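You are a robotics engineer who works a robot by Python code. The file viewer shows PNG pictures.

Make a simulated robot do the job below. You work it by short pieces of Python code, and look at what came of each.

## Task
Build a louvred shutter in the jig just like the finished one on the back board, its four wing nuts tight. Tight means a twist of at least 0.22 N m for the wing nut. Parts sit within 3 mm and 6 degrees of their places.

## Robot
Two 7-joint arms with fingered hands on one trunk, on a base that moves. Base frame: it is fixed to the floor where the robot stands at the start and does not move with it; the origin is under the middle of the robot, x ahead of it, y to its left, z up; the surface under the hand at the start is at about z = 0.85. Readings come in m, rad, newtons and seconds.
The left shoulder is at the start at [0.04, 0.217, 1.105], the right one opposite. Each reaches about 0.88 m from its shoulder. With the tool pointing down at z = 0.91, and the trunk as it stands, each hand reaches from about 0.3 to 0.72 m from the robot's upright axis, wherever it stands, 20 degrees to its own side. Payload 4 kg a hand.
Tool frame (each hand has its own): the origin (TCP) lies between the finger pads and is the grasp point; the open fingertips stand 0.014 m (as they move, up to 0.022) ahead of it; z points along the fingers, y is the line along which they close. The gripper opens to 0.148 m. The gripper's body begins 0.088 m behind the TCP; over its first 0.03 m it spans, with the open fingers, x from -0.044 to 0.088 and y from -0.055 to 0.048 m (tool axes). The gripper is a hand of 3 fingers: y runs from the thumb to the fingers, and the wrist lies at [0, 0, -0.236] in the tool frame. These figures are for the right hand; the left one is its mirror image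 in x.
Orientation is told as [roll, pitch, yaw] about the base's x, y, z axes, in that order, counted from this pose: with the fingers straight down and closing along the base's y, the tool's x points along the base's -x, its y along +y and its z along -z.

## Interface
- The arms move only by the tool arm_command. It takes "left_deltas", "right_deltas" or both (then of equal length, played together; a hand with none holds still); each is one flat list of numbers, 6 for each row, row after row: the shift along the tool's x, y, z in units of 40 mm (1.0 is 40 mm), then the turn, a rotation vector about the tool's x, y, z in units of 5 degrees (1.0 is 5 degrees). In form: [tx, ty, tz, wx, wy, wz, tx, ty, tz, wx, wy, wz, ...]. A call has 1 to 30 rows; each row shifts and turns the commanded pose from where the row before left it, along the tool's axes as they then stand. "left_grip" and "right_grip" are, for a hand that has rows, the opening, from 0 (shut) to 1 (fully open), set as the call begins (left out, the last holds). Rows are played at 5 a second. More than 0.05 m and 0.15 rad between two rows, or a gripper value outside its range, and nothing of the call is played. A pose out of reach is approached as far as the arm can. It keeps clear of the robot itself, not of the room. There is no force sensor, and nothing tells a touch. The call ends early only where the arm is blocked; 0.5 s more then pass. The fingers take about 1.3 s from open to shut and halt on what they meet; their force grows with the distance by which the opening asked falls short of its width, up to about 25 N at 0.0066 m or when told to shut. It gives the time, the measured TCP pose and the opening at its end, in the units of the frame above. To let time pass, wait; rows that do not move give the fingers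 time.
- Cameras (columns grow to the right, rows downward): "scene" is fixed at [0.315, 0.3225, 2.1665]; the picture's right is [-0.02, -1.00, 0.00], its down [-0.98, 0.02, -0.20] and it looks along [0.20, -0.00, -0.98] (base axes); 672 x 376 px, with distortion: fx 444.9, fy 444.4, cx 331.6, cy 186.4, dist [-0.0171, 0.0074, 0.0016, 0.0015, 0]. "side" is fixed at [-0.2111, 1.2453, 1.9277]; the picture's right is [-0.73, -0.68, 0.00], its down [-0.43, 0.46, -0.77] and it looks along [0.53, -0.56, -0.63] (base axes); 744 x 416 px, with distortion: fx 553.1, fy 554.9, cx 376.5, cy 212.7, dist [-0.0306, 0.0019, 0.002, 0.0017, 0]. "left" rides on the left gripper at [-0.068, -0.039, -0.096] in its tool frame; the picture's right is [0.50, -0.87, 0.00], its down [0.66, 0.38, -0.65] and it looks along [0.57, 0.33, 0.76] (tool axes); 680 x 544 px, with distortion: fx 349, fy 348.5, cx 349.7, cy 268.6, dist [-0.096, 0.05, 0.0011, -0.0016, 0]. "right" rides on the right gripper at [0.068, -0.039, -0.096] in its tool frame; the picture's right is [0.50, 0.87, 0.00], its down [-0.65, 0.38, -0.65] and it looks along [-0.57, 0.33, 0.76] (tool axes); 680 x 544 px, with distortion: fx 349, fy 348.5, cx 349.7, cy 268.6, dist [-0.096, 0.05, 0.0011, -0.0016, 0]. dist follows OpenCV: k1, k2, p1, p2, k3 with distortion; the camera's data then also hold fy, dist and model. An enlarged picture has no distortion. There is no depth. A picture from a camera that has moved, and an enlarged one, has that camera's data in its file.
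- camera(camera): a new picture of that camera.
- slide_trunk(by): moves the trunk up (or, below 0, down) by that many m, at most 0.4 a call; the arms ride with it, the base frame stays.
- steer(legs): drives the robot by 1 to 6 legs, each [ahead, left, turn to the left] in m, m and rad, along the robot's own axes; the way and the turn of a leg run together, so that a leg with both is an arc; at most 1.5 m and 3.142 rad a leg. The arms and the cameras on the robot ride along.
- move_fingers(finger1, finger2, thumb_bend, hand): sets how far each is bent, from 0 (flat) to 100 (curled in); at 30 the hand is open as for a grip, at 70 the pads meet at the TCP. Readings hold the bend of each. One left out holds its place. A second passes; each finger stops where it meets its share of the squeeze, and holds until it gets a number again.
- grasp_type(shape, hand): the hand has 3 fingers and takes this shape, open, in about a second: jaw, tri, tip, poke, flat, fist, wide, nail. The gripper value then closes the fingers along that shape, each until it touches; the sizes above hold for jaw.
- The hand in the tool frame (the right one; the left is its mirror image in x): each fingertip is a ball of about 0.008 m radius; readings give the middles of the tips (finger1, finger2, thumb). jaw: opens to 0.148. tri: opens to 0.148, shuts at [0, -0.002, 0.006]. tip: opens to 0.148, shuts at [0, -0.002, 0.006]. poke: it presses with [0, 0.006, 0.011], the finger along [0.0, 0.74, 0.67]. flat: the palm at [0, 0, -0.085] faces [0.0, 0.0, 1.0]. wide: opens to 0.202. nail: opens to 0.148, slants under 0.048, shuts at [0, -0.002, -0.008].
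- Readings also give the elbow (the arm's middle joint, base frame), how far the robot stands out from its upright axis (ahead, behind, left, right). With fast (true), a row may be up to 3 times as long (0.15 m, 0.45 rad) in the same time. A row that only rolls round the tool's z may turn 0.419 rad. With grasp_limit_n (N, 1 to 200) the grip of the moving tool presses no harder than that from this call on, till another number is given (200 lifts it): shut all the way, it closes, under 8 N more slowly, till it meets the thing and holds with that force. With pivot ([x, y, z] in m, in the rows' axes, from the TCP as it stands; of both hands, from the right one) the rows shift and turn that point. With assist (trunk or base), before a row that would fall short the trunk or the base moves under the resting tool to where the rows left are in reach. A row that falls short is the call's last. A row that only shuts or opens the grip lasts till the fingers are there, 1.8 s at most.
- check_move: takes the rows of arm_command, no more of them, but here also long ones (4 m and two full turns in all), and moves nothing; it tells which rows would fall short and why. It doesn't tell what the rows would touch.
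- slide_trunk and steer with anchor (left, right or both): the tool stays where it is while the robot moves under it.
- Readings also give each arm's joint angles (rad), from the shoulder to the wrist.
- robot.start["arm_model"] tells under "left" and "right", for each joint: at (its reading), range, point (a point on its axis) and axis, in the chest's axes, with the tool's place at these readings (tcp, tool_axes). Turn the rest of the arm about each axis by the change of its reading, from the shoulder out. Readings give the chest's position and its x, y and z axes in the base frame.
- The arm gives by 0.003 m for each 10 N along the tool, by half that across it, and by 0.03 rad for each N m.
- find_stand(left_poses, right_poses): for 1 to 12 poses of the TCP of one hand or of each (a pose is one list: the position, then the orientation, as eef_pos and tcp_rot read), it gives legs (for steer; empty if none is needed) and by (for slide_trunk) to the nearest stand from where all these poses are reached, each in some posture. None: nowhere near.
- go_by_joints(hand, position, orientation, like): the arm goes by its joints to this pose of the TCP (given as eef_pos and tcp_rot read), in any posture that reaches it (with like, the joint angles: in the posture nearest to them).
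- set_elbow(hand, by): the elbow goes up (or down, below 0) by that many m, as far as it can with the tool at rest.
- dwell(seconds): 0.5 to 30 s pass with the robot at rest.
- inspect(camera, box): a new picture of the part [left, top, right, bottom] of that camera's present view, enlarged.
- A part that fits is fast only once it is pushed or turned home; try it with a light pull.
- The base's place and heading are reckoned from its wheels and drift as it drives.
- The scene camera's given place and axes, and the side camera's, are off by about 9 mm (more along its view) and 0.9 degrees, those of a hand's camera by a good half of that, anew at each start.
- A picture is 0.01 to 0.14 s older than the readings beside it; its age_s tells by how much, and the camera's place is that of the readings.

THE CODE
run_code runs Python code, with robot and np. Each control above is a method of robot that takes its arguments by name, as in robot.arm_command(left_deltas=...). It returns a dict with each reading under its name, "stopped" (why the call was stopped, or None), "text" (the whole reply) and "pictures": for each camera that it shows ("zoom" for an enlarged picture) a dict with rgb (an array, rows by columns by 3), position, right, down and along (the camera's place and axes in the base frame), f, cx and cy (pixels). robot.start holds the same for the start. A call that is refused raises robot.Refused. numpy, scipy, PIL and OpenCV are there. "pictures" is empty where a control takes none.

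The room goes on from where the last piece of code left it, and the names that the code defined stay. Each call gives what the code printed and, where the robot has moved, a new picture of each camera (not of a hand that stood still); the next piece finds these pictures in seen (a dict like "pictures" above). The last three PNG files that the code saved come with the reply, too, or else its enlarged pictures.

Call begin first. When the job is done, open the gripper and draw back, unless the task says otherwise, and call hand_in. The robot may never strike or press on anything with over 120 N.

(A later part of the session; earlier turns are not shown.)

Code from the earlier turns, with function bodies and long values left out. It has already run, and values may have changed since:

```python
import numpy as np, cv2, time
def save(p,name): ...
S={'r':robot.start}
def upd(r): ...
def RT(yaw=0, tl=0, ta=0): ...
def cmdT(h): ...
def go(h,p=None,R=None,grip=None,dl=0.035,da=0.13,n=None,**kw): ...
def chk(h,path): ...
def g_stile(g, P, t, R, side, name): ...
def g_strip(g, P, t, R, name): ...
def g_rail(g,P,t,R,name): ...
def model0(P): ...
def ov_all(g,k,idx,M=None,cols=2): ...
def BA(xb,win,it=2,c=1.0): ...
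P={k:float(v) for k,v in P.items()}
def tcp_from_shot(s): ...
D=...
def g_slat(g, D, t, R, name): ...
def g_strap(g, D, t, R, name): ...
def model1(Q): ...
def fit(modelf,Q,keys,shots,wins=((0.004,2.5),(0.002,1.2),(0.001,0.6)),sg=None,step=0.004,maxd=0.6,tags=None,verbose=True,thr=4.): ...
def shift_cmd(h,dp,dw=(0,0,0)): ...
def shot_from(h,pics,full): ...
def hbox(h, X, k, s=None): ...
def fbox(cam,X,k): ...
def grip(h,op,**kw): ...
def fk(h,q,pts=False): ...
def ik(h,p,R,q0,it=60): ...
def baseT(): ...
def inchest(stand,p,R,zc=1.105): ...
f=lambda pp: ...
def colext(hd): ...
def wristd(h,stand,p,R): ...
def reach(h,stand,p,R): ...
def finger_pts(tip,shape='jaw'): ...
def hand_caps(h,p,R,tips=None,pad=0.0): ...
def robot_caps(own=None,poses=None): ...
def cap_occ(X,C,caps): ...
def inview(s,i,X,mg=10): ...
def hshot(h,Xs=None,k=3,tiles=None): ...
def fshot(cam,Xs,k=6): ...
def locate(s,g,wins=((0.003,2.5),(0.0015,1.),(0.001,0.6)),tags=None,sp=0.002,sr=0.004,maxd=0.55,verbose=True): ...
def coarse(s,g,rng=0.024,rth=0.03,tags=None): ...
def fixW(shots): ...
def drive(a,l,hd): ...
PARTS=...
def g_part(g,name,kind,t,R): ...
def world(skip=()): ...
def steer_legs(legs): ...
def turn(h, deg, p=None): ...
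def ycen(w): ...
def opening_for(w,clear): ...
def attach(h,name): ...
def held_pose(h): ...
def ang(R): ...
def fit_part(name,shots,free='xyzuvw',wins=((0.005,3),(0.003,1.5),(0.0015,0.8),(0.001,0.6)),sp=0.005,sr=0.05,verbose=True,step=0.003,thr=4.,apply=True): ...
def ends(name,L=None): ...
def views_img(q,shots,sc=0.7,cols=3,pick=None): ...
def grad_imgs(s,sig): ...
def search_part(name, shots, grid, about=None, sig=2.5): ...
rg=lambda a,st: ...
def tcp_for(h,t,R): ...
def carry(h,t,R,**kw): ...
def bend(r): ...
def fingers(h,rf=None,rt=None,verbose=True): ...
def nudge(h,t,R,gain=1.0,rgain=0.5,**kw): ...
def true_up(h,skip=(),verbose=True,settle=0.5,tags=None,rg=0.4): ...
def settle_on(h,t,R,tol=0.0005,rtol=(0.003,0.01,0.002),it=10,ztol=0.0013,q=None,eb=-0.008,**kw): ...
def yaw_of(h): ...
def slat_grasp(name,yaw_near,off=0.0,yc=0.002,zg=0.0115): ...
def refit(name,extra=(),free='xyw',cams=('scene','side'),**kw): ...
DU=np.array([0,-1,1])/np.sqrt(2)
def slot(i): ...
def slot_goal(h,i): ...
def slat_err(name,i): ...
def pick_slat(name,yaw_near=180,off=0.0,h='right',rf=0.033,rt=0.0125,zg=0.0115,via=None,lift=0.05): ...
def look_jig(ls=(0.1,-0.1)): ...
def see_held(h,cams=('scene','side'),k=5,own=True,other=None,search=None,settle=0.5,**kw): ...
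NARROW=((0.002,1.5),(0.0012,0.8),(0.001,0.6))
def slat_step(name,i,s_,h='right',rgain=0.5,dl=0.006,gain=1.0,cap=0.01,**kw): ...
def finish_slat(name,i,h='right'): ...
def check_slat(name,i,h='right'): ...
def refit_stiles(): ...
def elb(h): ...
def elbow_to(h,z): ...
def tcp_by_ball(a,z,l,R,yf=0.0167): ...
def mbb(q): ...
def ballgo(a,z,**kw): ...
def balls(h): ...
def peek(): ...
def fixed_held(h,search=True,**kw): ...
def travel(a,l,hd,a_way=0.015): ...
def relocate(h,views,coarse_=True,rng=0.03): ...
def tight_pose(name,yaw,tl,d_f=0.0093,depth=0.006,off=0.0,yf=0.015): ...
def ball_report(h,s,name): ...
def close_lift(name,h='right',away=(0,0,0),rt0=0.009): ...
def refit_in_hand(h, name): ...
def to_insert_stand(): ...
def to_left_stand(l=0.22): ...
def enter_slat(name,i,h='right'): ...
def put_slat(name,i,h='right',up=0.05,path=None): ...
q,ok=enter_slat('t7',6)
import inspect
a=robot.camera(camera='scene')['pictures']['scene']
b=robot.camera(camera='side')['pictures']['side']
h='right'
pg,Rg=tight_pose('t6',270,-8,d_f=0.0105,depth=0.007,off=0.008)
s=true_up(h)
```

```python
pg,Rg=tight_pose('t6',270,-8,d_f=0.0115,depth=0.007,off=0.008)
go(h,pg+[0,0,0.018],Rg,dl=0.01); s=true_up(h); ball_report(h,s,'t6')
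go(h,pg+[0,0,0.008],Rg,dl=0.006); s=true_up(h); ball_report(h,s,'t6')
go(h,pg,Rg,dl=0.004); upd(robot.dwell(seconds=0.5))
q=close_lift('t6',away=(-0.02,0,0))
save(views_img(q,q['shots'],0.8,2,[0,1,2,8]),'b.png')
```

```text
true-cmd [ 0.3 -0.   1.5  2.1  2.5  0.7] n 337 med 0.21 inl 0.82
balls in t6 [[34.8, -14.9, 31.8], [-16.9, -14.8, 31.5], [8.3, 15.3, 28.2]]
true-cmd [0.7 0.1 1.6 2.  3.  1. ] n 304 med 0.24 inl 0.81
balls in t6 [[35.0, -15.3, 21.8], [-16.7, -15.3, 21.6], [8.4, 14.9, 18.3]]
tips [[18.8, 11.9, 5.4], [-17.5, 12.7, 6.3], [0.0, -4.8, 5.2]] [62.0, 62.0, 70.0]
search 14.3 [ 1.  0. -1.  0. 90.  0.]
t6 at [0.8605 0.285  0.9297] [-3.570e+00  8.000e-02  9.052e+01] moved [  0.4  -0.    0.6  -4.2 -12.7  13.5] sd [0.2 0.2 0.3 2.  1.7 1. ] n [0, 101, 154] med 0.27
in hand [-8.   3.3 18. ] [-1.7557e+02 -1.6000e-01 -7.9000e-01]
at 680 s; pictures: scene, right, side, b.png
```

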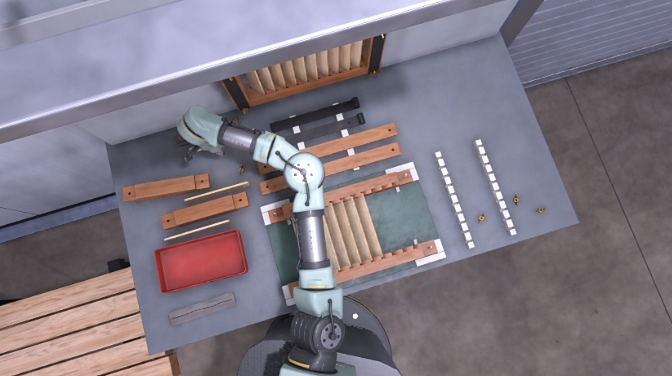

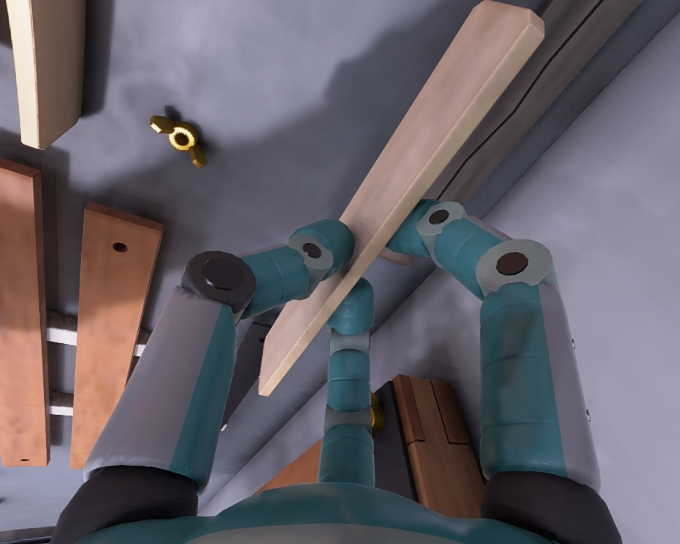

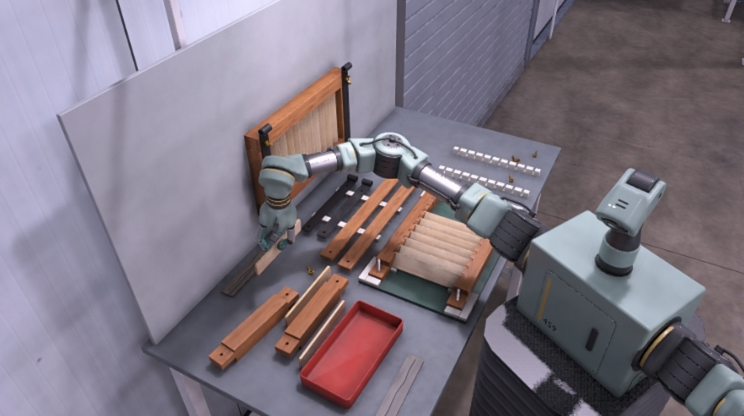

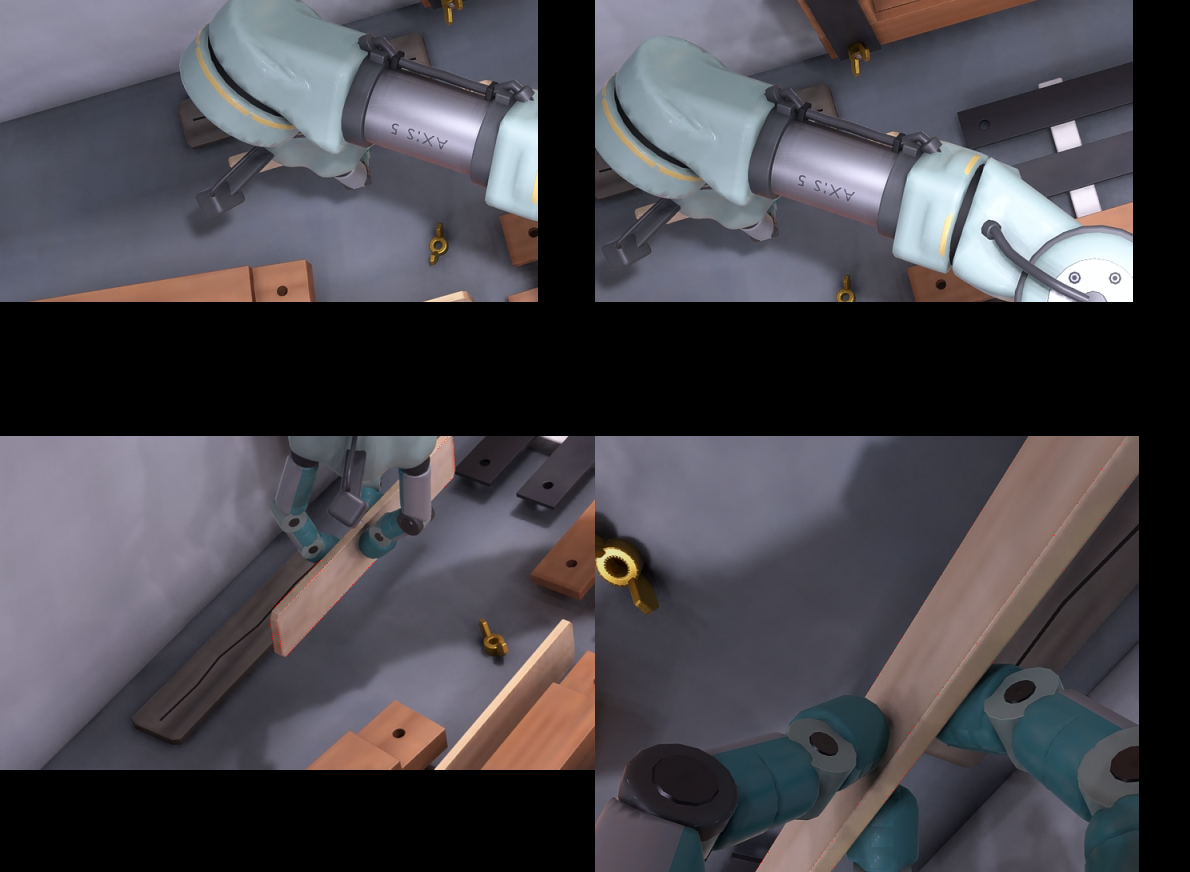

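```python
p,R=cmdT(h); go(h,p+[-0.05,0.01,0.02])
ss=to_insert_stand()
q=refit_in_hand('right','t6')
save(views_img(q,q['shots'],0.8,2,[0,1,2,8]),'b.png')
```

```text
elbow [0.636 0.066 1.172] -> [0.636 0.066 1.172] [2.321, 1.347, -1.908, 1.916, -2.204, 2.417, -1.169]
base [ 0.019 -0.455] 61.0
coarse [ 1.051e+01 -6.000e-03  2.000e-03 -4.000e-03]
locate right n 675 med 0.17 inl 0.89 shift [-0.4 -0.8  1.4  1.  -0.5 -0.3] sd [0.2 0.2 0.1 0.4 0.6 0.3]
W -0.2694 [ 0.0169 -0.1525  0.0002] dz 0.0014
locate right n 451 med 0.18 inl 0.81 shift [ 0.  -0.8  0.6 -0.5 -0.4  0.7] sd [0.1 0.2 0.2 0.5 0.6 0.3]
W -0.269 [ 0.0169 -0.1531  0.0002] dz 0.001
 true-cmd [[-1.8, -0.5, 0.8, 2.8, 0.7, 1.5], [-0.3, -1.0, -0.1, 2.1, 0.5, -0.7]]
base [ 0.018 -0.455] 61.4
search 18.0 [  0.   0.   0. -30.   0.   0.]
t6 at [ 0.5931 -0.3046  0.9631] [2.98 0.1  0.8 ] moved [ 1.2  0.5  1.   2.7 -1.9  1. ] sd [0.1 0.  0.1 1.2 1.4 0.7] n [73, 153, 152] med 0.12
in hand [-6.9  3.2 17. ] [-1.7714e+02 -7.0000e-02 -8.4000e-01]
at 695 s; pictures: scene, right, left, side, b.png
```

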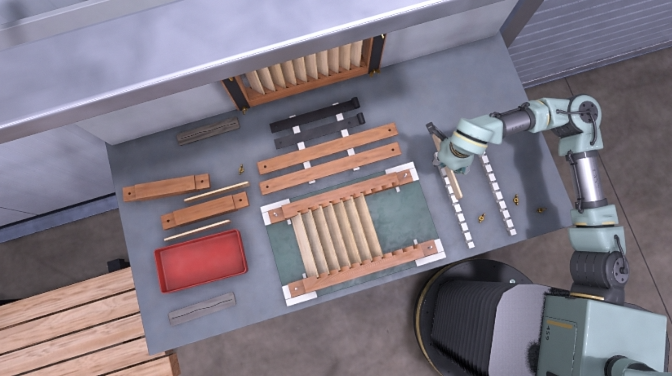

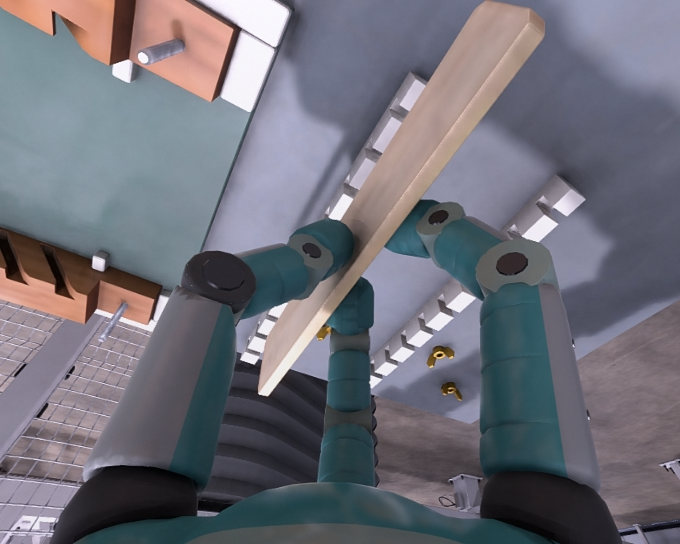

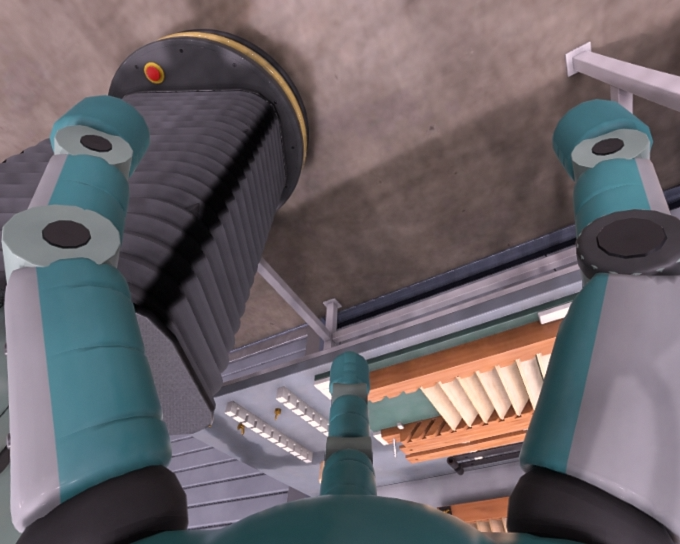

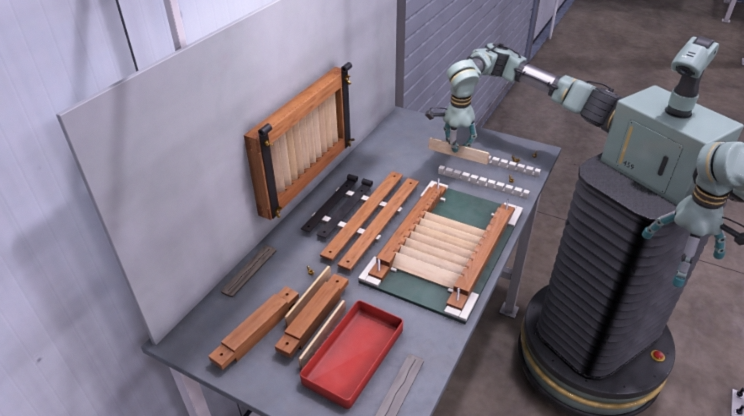

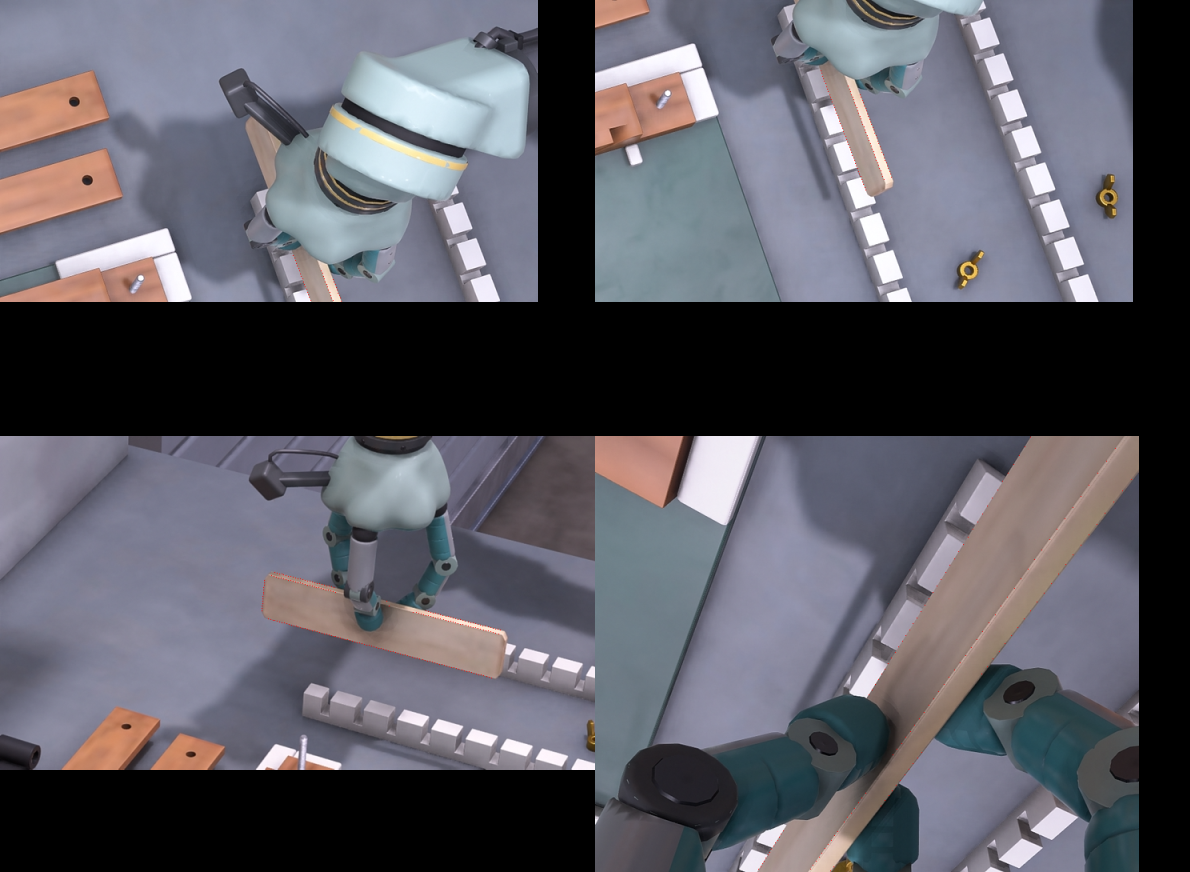

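```python
q,ok=put_slat('t6',7,path=[([0.6,-0.3,1.01],RT(180))]); print(ok)
look_jig()
```

```text
t6 at [ 0.5004 -0.1233  0.9291] [ 4.383e+01 -4.300e-01  3.000e-02] moved [ -0.3  -0.3   0.6 -17.1  -5.6  -0.9] sd [0.1 0.  0.1 1.3 1.3 0.5] n [159, 52, 143] med 0.17
{'a': np.float64(0.0), 'n': [1.8, 2.8], 's': [64.4, 65.4], 'tilt': np.float64(1.2)} [1.578, 1.244, -1.517, 2.173, -2.189, 1.129, 0.236]
  s 0.051 a -0.2 n [-0.4, -0.5] s [51.1, 50.9] tilt -0.0 med 0.20 [149, 51, 146]
  s 0.036 a -0.7 n [0.5, 0.3] s [37.2, 37.0] tilt -0.1 med 0.16 [148, 53, 145]
  s 0.02 a 0.3 n [0.0, -0.2] s [19.4, 19.0] tilt -0.7 med 0.15 [142, 46, 147]
  s 0.006 a 0.4 n [0.1, 0.2] s [5.9, 6.0] tilt 0.2 med 0.10 [136, 43, 134]
  s -0.0003 a 0.4 n [0.6, 0.5] s [-0.1, 0.2] tilt 0.6 med 0.21 [80, 44, 133]
final a -0.0 n [0.8, 0.7] s [-0.3, -0.3] tilt -2.0 med 0.22 [120, 60, 144]
True
at 711 s; pictures: scene, right, side, b.png, a.png
```

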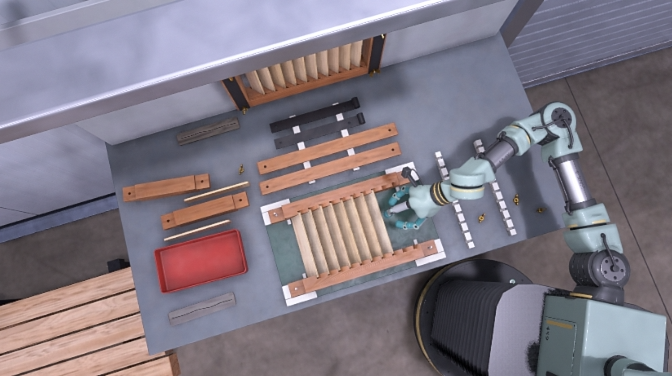

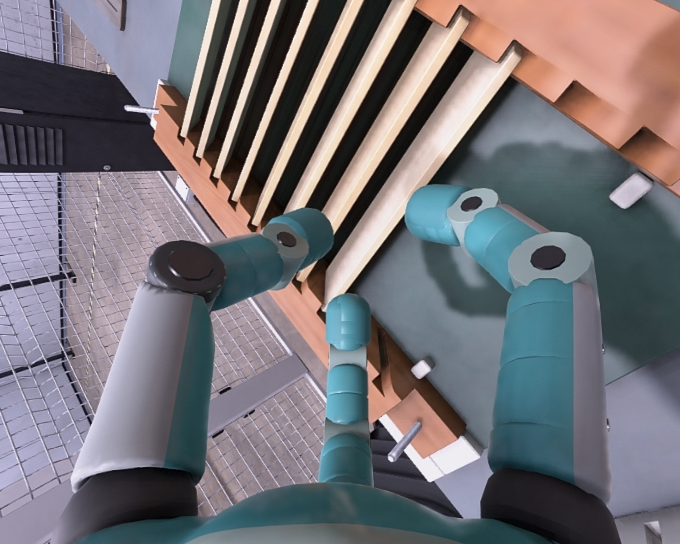

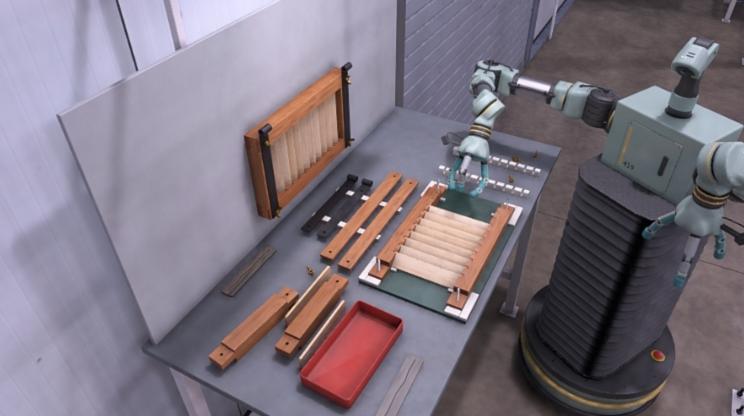

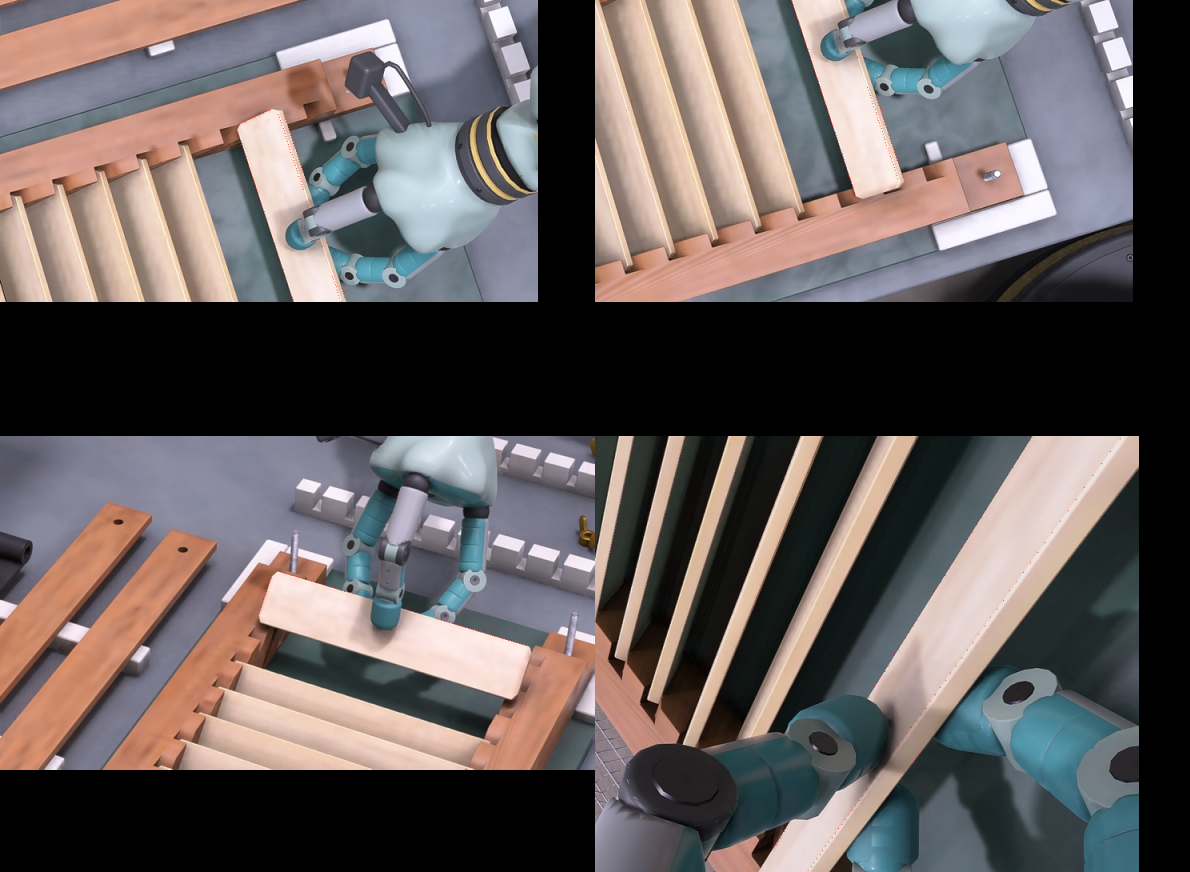

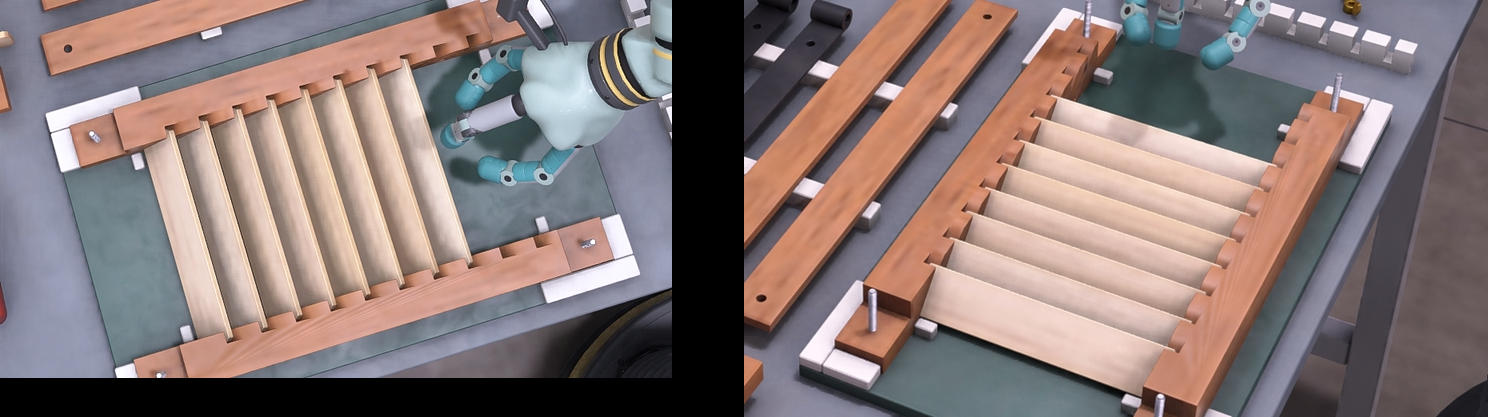

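```python
def to_left_stand2(l=0.22,a=0.075):
    grip('right',0.06); go('right',[0.58,-0.36,1.04],RT(190)); elbow_to('right',1.22)
    travel(None,l,62); ss=relocate('right',[([0.63,0.27,1.04],RT(220))])
    if ss[0].q[2]<0.8: print('not located'); return None
    drive(a,l,62); return relocate('right',[([0.65,0.27,1.03],RT(220)),([0.68,0.30,1.02],RT(150))],rng=0.012)
ss=to_left_stand2()
pg,Rg=tight_pose('t8',90,12,d_f=0.010,depth=0.006,off=-0.010)
print(pg, chk(h,[(pg+[0,0,0.1],Rg),(pg+[0,0,0.04],Rg),(pg,Rg)]))
```

```text
elbow [ 0.574 -0.621  1.165] -> [ 0.558 -0.634  1.214] [2.833, 1.278, -2.496, 1.929, -1.97, 2.203, -0.916]
base [0.026 0.217] 61.4
coarse [ 1.0065e+01 -6.0000e-03 -2.0000e-03 -4.0000e-03]
locate right n 1099 med 0.12 inl 0.95 shift [ 0.2  0.2  0.1  1.7 -1.6  1.1] sd [0.2 0.2 0.3 0.8 0.5 0.4]
W -0.2619 [ 0.0214 -0.1533  0.0002] dz 0.0001
 true-cmd [[-0.2, 0.7, -0.0, 0.7, 5.1, -1.7]]
base [0.028 0.216] 61.8
base [0.073 0.225] 61.6
coarse [10.341  0.     0.     0.   ]
locate right n 1011 med 0.12 inl 0.93 shift [ 0.2 -0.2  0.6 -0.6 -0.  -1.5] sd [0.2 0.2 0.3 0.9 0.5 0.3]
W -0.2634 [ 0.0209 -0.1525  0.0002] dz 0.0006
locate right n 1032 med 0.13 inl 0.98 shift [ 0.3 -0.4 -0.9 -0.2  1.2  0.1] sd [0.2 0.2 0.2 0.7 0.7 0.3]
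W -0.2634 [ 0.021  -0.1527  0.0002] dz -0.0001
 true-cmd [[-1.6, 0.7, -0.2, -0.3, -0.4, 1.4], [-0.3, 0.1, -0.5, -0.6, 5.7, -2.3]]
base [0.074 0.225] 61.5
[0.73271828 0.34066213 0.88635036] every row is in reach
right fingertips at the last pose, as now bent (base frame): [[0.548, 0.624, 0.884], [0.532, 0.687, 0.884], [0.594, 0.67, 0.872]]
at 729 s; pictures: scene, right, left, side, 2759_zoom.png, 2760_zoom.png, 2761_zoom.png
```

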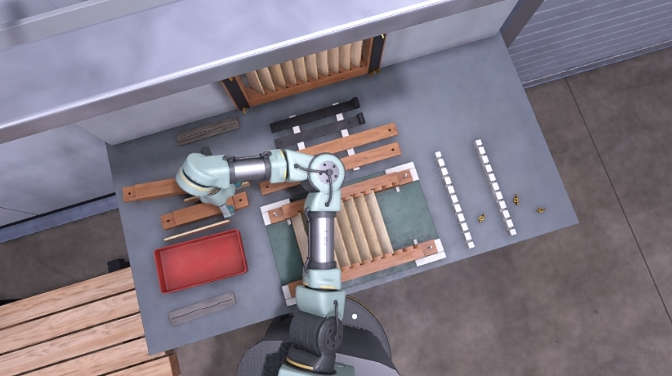

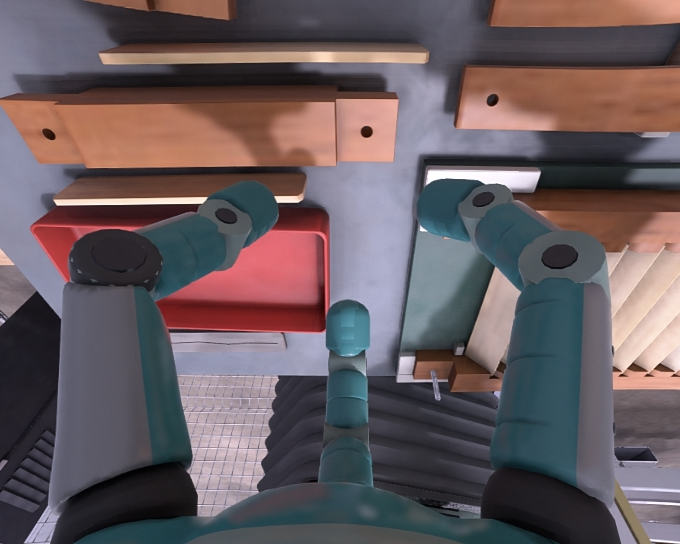

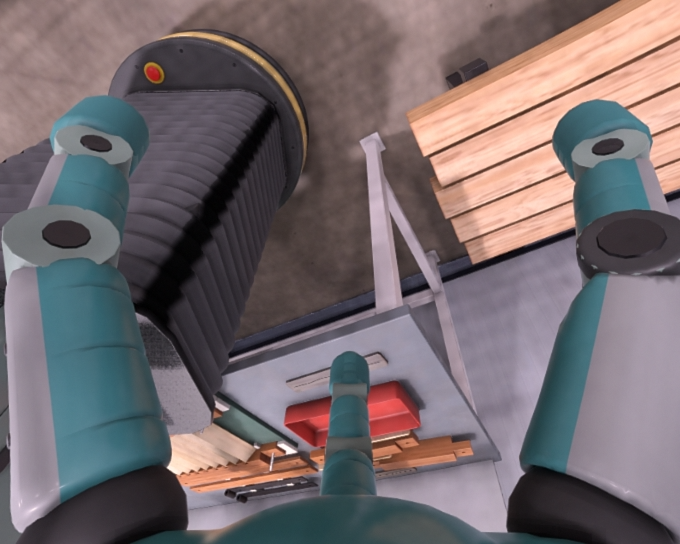

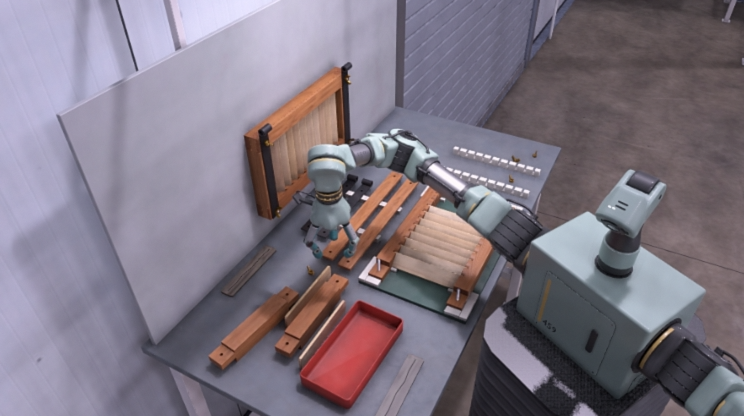

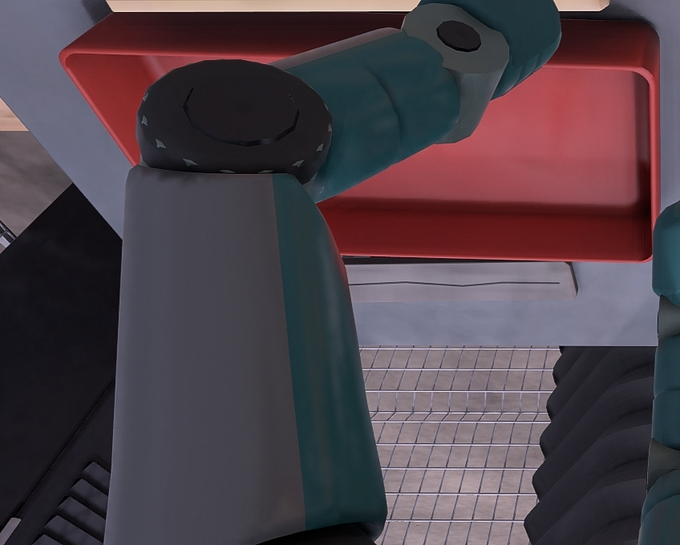

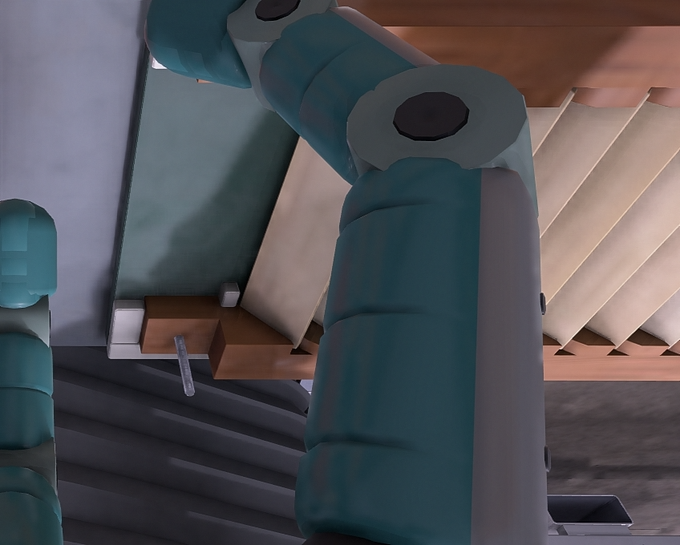

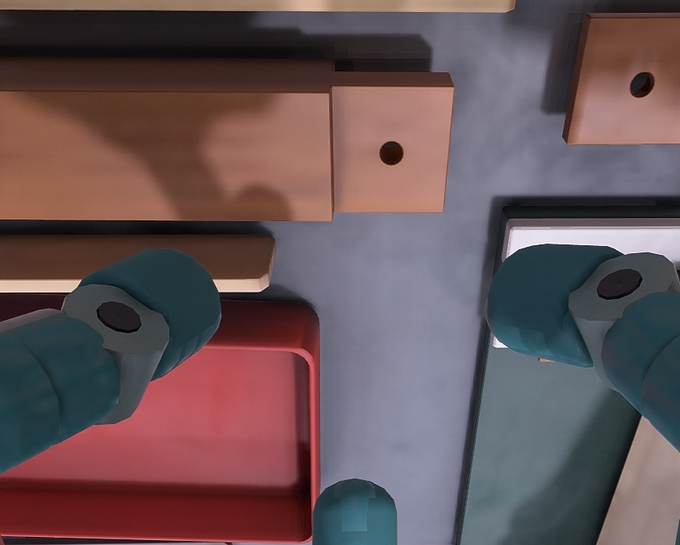

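```python
s=ss[-1]
q=refit('t8',[s],sr=0.01,sp=0.002); q=refit('r1',[s],sr=0.01,sp=0.002); q=refit('t9',[s],sr=0.01,sp=0.002)
pg,Rg=tight_pose('t8',90,14,d_f=0.0095,depth=0.006,off=-0.009)
fingers(h,0.029,0.0135)
go(h,pg+[0,0,0.1],Rg); print(elb(h))
go(h,pg+[0,0,0.04],Rg); s=true_up(h); print(elb(h),S['r'][h+'_joint angles']); ball_report(h,s,'t8')
go(h,pg+[0,0,0.022],Rg,dl=0.01); s=true_up(h); ball_report(h,s,'t8')
go(h,pg+[0,0,0.012],Rg,dl=0.006); s=true_up(h); ball_report(h,s,'t8')
a=fshot('side',[pg],6); save(a.pics[0],'a.png')
```

```text
t8 at [0.7297 0.3508 0.8698] [ 0.    0.   89.41] moved [-0.1  0.1  0.   0.   0.  -0.5] sd [0.  0.2 0.7] n [9, 157, 62] med 0.43
r1 at [0.6844 0.3979 0.85  ] [ 0.    0.   89.45] moved [-0.1 -0.   0.   0.   0.  -0.5] sd [0.  0.1 0.3] n [71, 359, 254] med 0.11
t9 at [0.6341 0.4344 0.8698] [ 0.    0.   90.02] moved [-0.   0.1  0.   0.   0.  -0.7] sd [0.  0.2 0.6] n [60, 211, 128] med 0.24
tips [[26.1, 15.1, 6.3], [-26.8, 14.7, 5.8], [0.3, -14.5, 6.3]] [58.0, 58.0, 66.0]
[0.642 0.108 1.163]
true-cmd [ 2.2 -2.1  0.3 -0.8 -4.5  2.3] n 503 med 0.39 inl 0.61
[0.643 0.098 1.14 ] [1.922, 1.304, -1.866, 1.372, -2.016, 2.145, 0.422]
balls in t8 [[-37.2, 10.2, 53.9], [15.7, 9.9, 54.1], [-11.3, -18.4, 46.7]]
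true-cmd [-0.7 -0.4  0.5 -0.4 -7.1  1.4] n 462 med 0.40 inl 0.65
balls in t8 [[-35.5, 13.3, 36.0], [17.4, 12.8, 36.3], [-9.7, -15.5, 29.0]]
true-cmd [-0.9  0.5 -1.3  1.9  2.4  1. ] n 490 med 0.40 inl 0.64
balls in t8 [[-34.6, 13.5, 24.3], [18.3, 13.0, 24.6], [-8.8, -15.2, 17.0]]
at 737 s; pictures: scene, right, side, a.png
```

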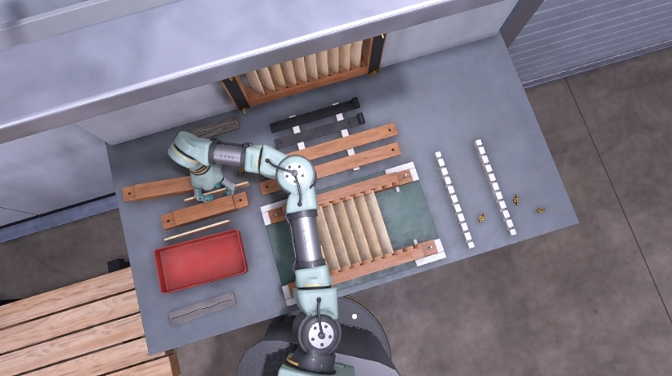

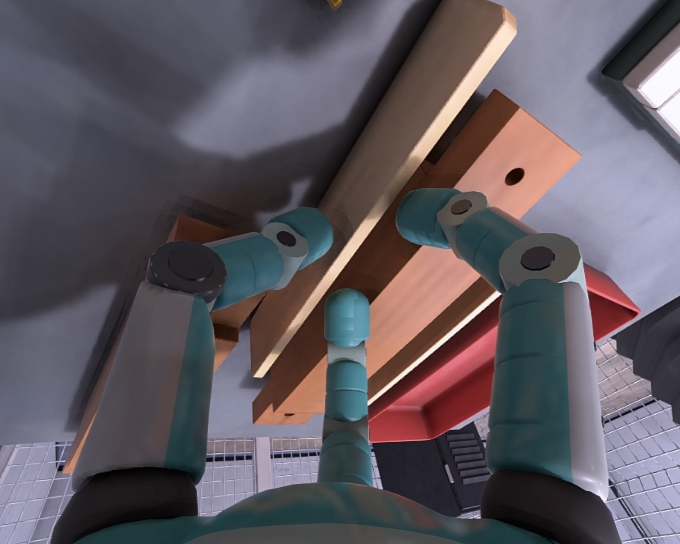

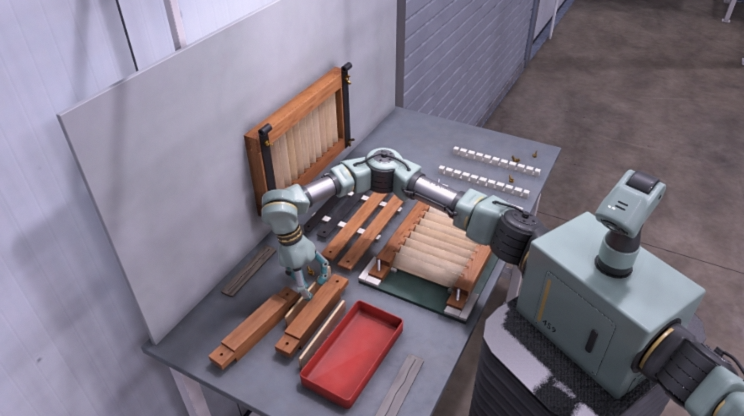

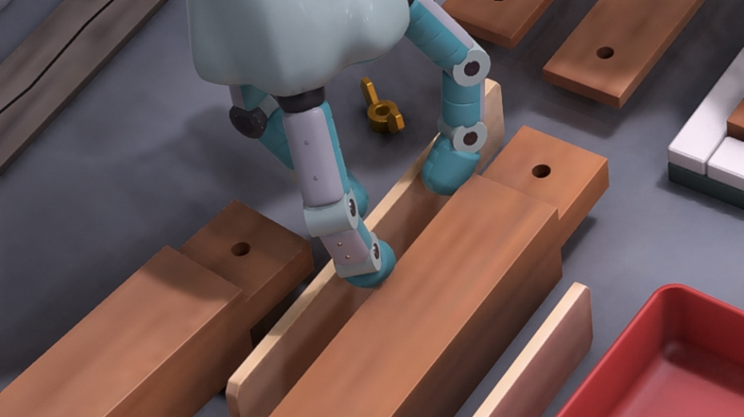

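```python
go(h,pg+[0,0,0.005],Rg,dl=0.004); s=true_up(h); ball_report(h,s,'t8')
go(h,pg,Rg,dl=0.003); upd(robot.dwell(seconds=0.5))
q=close_lift('t8',away=(0.004,0,0))
save(views_img(q,q['shots'],0.8,2,[0,1,2,8]),'b.png')
```

```text
true-cmd [ 0.2 -0.1  0.5  1.5  2.4  0.9] n 468 med 0.45 inl 0.60
balls in t8 [[-35.2, 12.3, 19.1], [17.7, 11.9, 19.4], [-9.3, -16.4, 11.8]]
tips [[19.1, 10.9, 5.2], [-19.0, 11.7, 5.0], [-0.5, -5.5, 4.8]] [63.0, 63.0, 70.0]
search 15.3 [ -1.   0.   0.   0. -60.   0.]
t8 at [0.7314 0.3509 0.9306] [ 1.363e+01 -7.000e-02  9.056e+01] moved [ 0.3  0.2  0.8  1.5 47.6 17.3] sd [0.  0.1 0.1 0.9 1.4 0.6] n [68, 138, 136] med 0.21
in hand [-9.2  3.2 16.9] [ 1.7929e+02 -1.3000e-01  1.7901e+02]
at 745 s; pictures: scene, right, side, b.png
```

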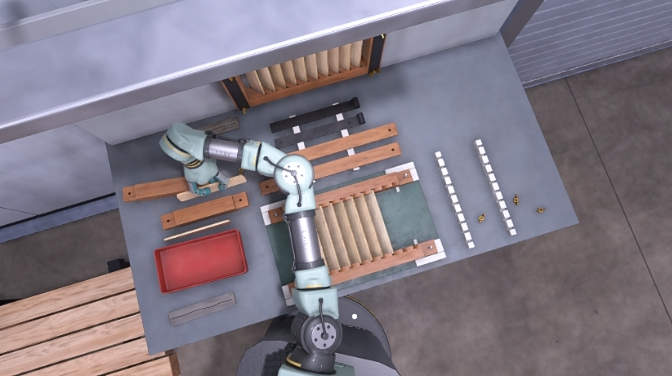

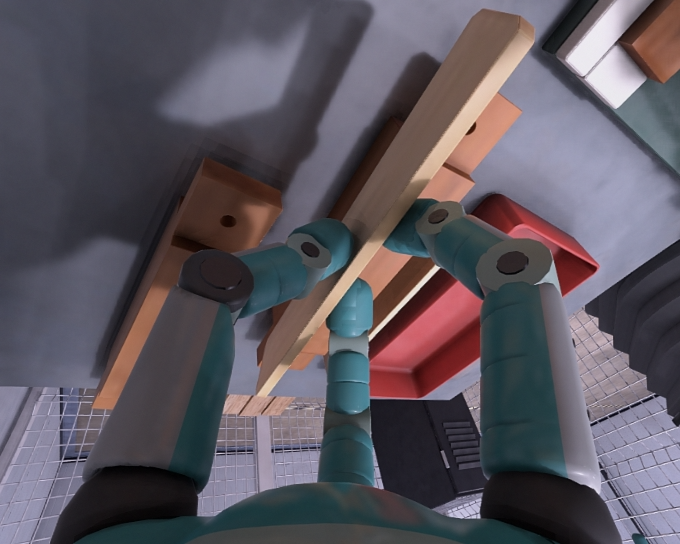

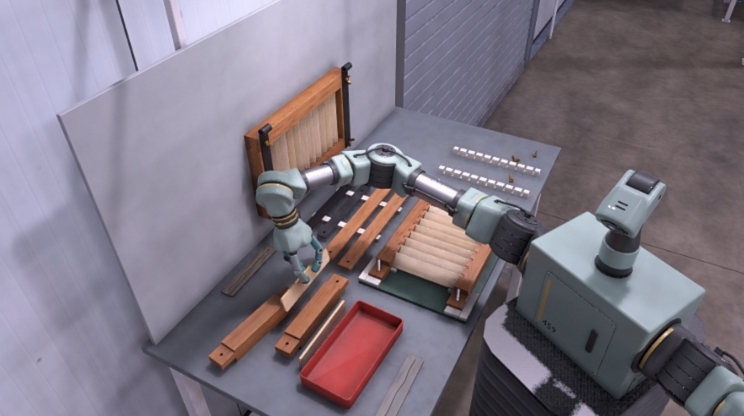

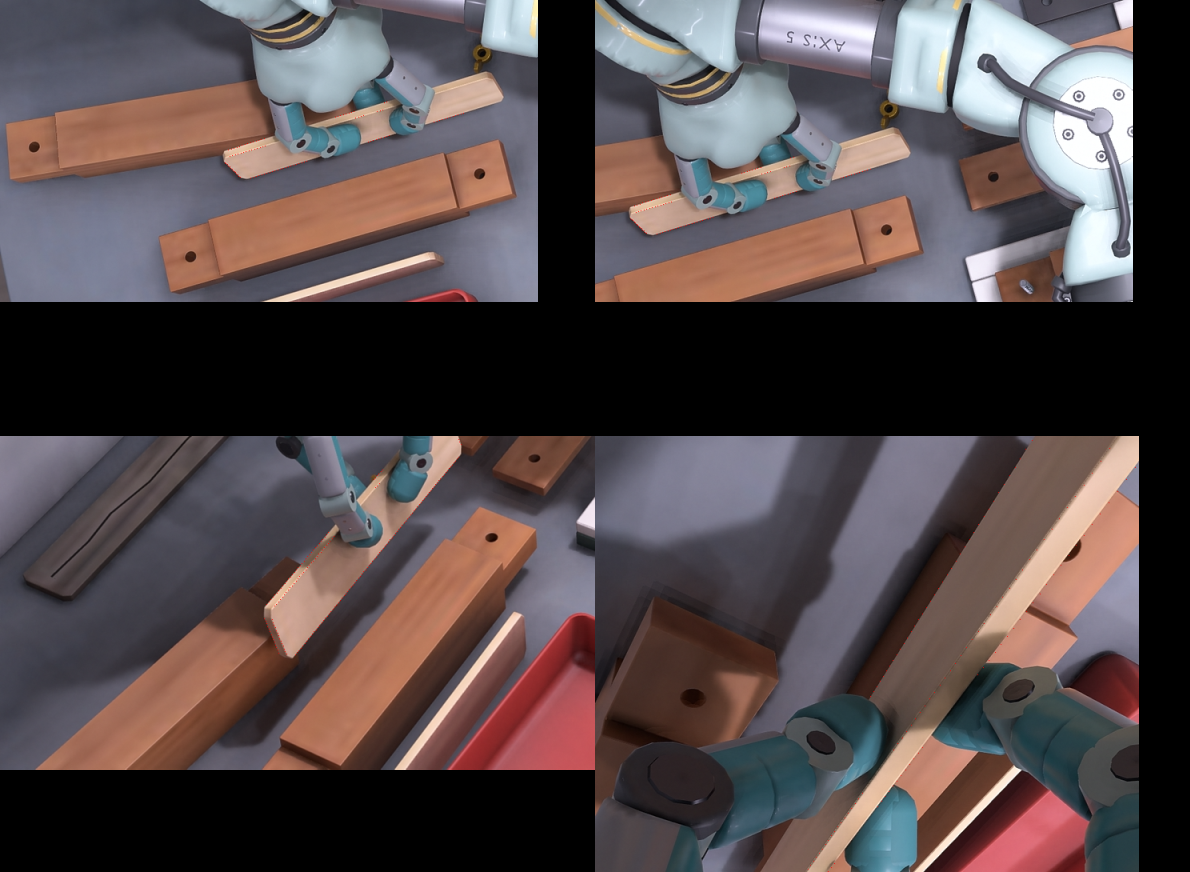

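```python
ss=to_insert_stand()
q=refit_in_hand('right','t8')
if q['_med']<0.3:
    q,ok=put_slat('t8',8,path=[([0.6,-0.3,1.01],RT(180))]); print(ok)
look_jig()
```

```text
elbow [0.628 0.062 1.178] -> [0.628 0.062 1.178] [2.435, 1.337, -2.04, 1.913, -2.152, 2.367, -1.15]
base [ 0.031 -0.449] 61.0
coarse [ 1.0524e+01 -6.0000e-03  2.0000e-03 -2.0000e-03]
locate right n 845 med 0.17 inl 0.91 shift [-0.4 -0.2  0.8 -1.3 -0.6  2.5] sd [0.2 0.2 0.1 0.5 0.7 0.3]
W -0.2549 [ 0.0181 -0.1555  0.0002] dz 0.0008
locate right n 471 med 0.17 inl 0.82 shift [-0.6 -1.4  0.   0.8 -2.1  0.5] sd [0.1 0.2 0.2 0.5 0.7 0.3]
W -0.2547 [ 0.0178 -0.1564  0.0002] dz 0.0004
 true-cmd [[1.3, -0.3, 0.5, 4.6, -0.4, 0.1], [1.5, -1.0, 0.7, 3.1, 0.1, -0.4]]
base [ 0.031 -0.452] 61.5
search 18.6 [  0.   0.  -1. -30.   0.   0.]
t8 at [ 0.5922 -0.3048  0.9638] [ 8.7000e-01 -9.0000e-02 -1.7902e+02] moved [ 0.2  0.3  1.  -0.5  2.7  0. ] sd [0.2 0.  0.1 1.2 1.5 0.8] n [78, 155, 128] med 0.11
in hand [-9.1  3.2 16.8] [-1.7897e+02  5.0000e-02  1.7901e+02]
t8 at [ 0.499  -0.1544  0.9298] [-43.84   0.35 179.87] moved [ -0.6  -0.3   0.6 -15.3  -4.   -0.8] sd [0.1 0.  0.1 1.4 1.2 0.6] n [170, 62, 121] med 0.29
{'a': np.float64(-1.3), 'n': [3.2, 3.7], 's': [64.3, 65.4], 'tilt': np.float64(1.2)} [1.702, 1.377, -1.702, 2.316, -2.246, 0.993, 0.361]
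  s 0.051 a -0.2 n [0.1, 0.3] s [49.8, 50.8] tilt -0.0 med 0.23 [159, 61, 121]
  s 0.036 a 0.0 n [-0.2, -0.4] s [35.0, 35.5] tilt -0.4 med 0.18 [153, 56, 123]
  s 0.02 a 0.7 n [0.1, -0.3] s [19.8, 20.2] tilt -0.2 med 0.18 [147, 51, 121]
  s 0.006 a 1.2 n [0.9, 0.3] s [5.5, 6.0] tilt -0.9 med 0.54 [141, 46, 122]
  s -0.0003 a -0.4 n [0.1, -0.3] s [0.3, 0.4] tilt -0.3 med 0.14 [79, 45, 118]
final a -0.0 n [0.7, 0.5] s [-0.3, -0.2] tilt -1.8 med 0.25 [120, 60, 139]
True
at 776 s; pictures: scene, right, left, side, b.png, a.png
```

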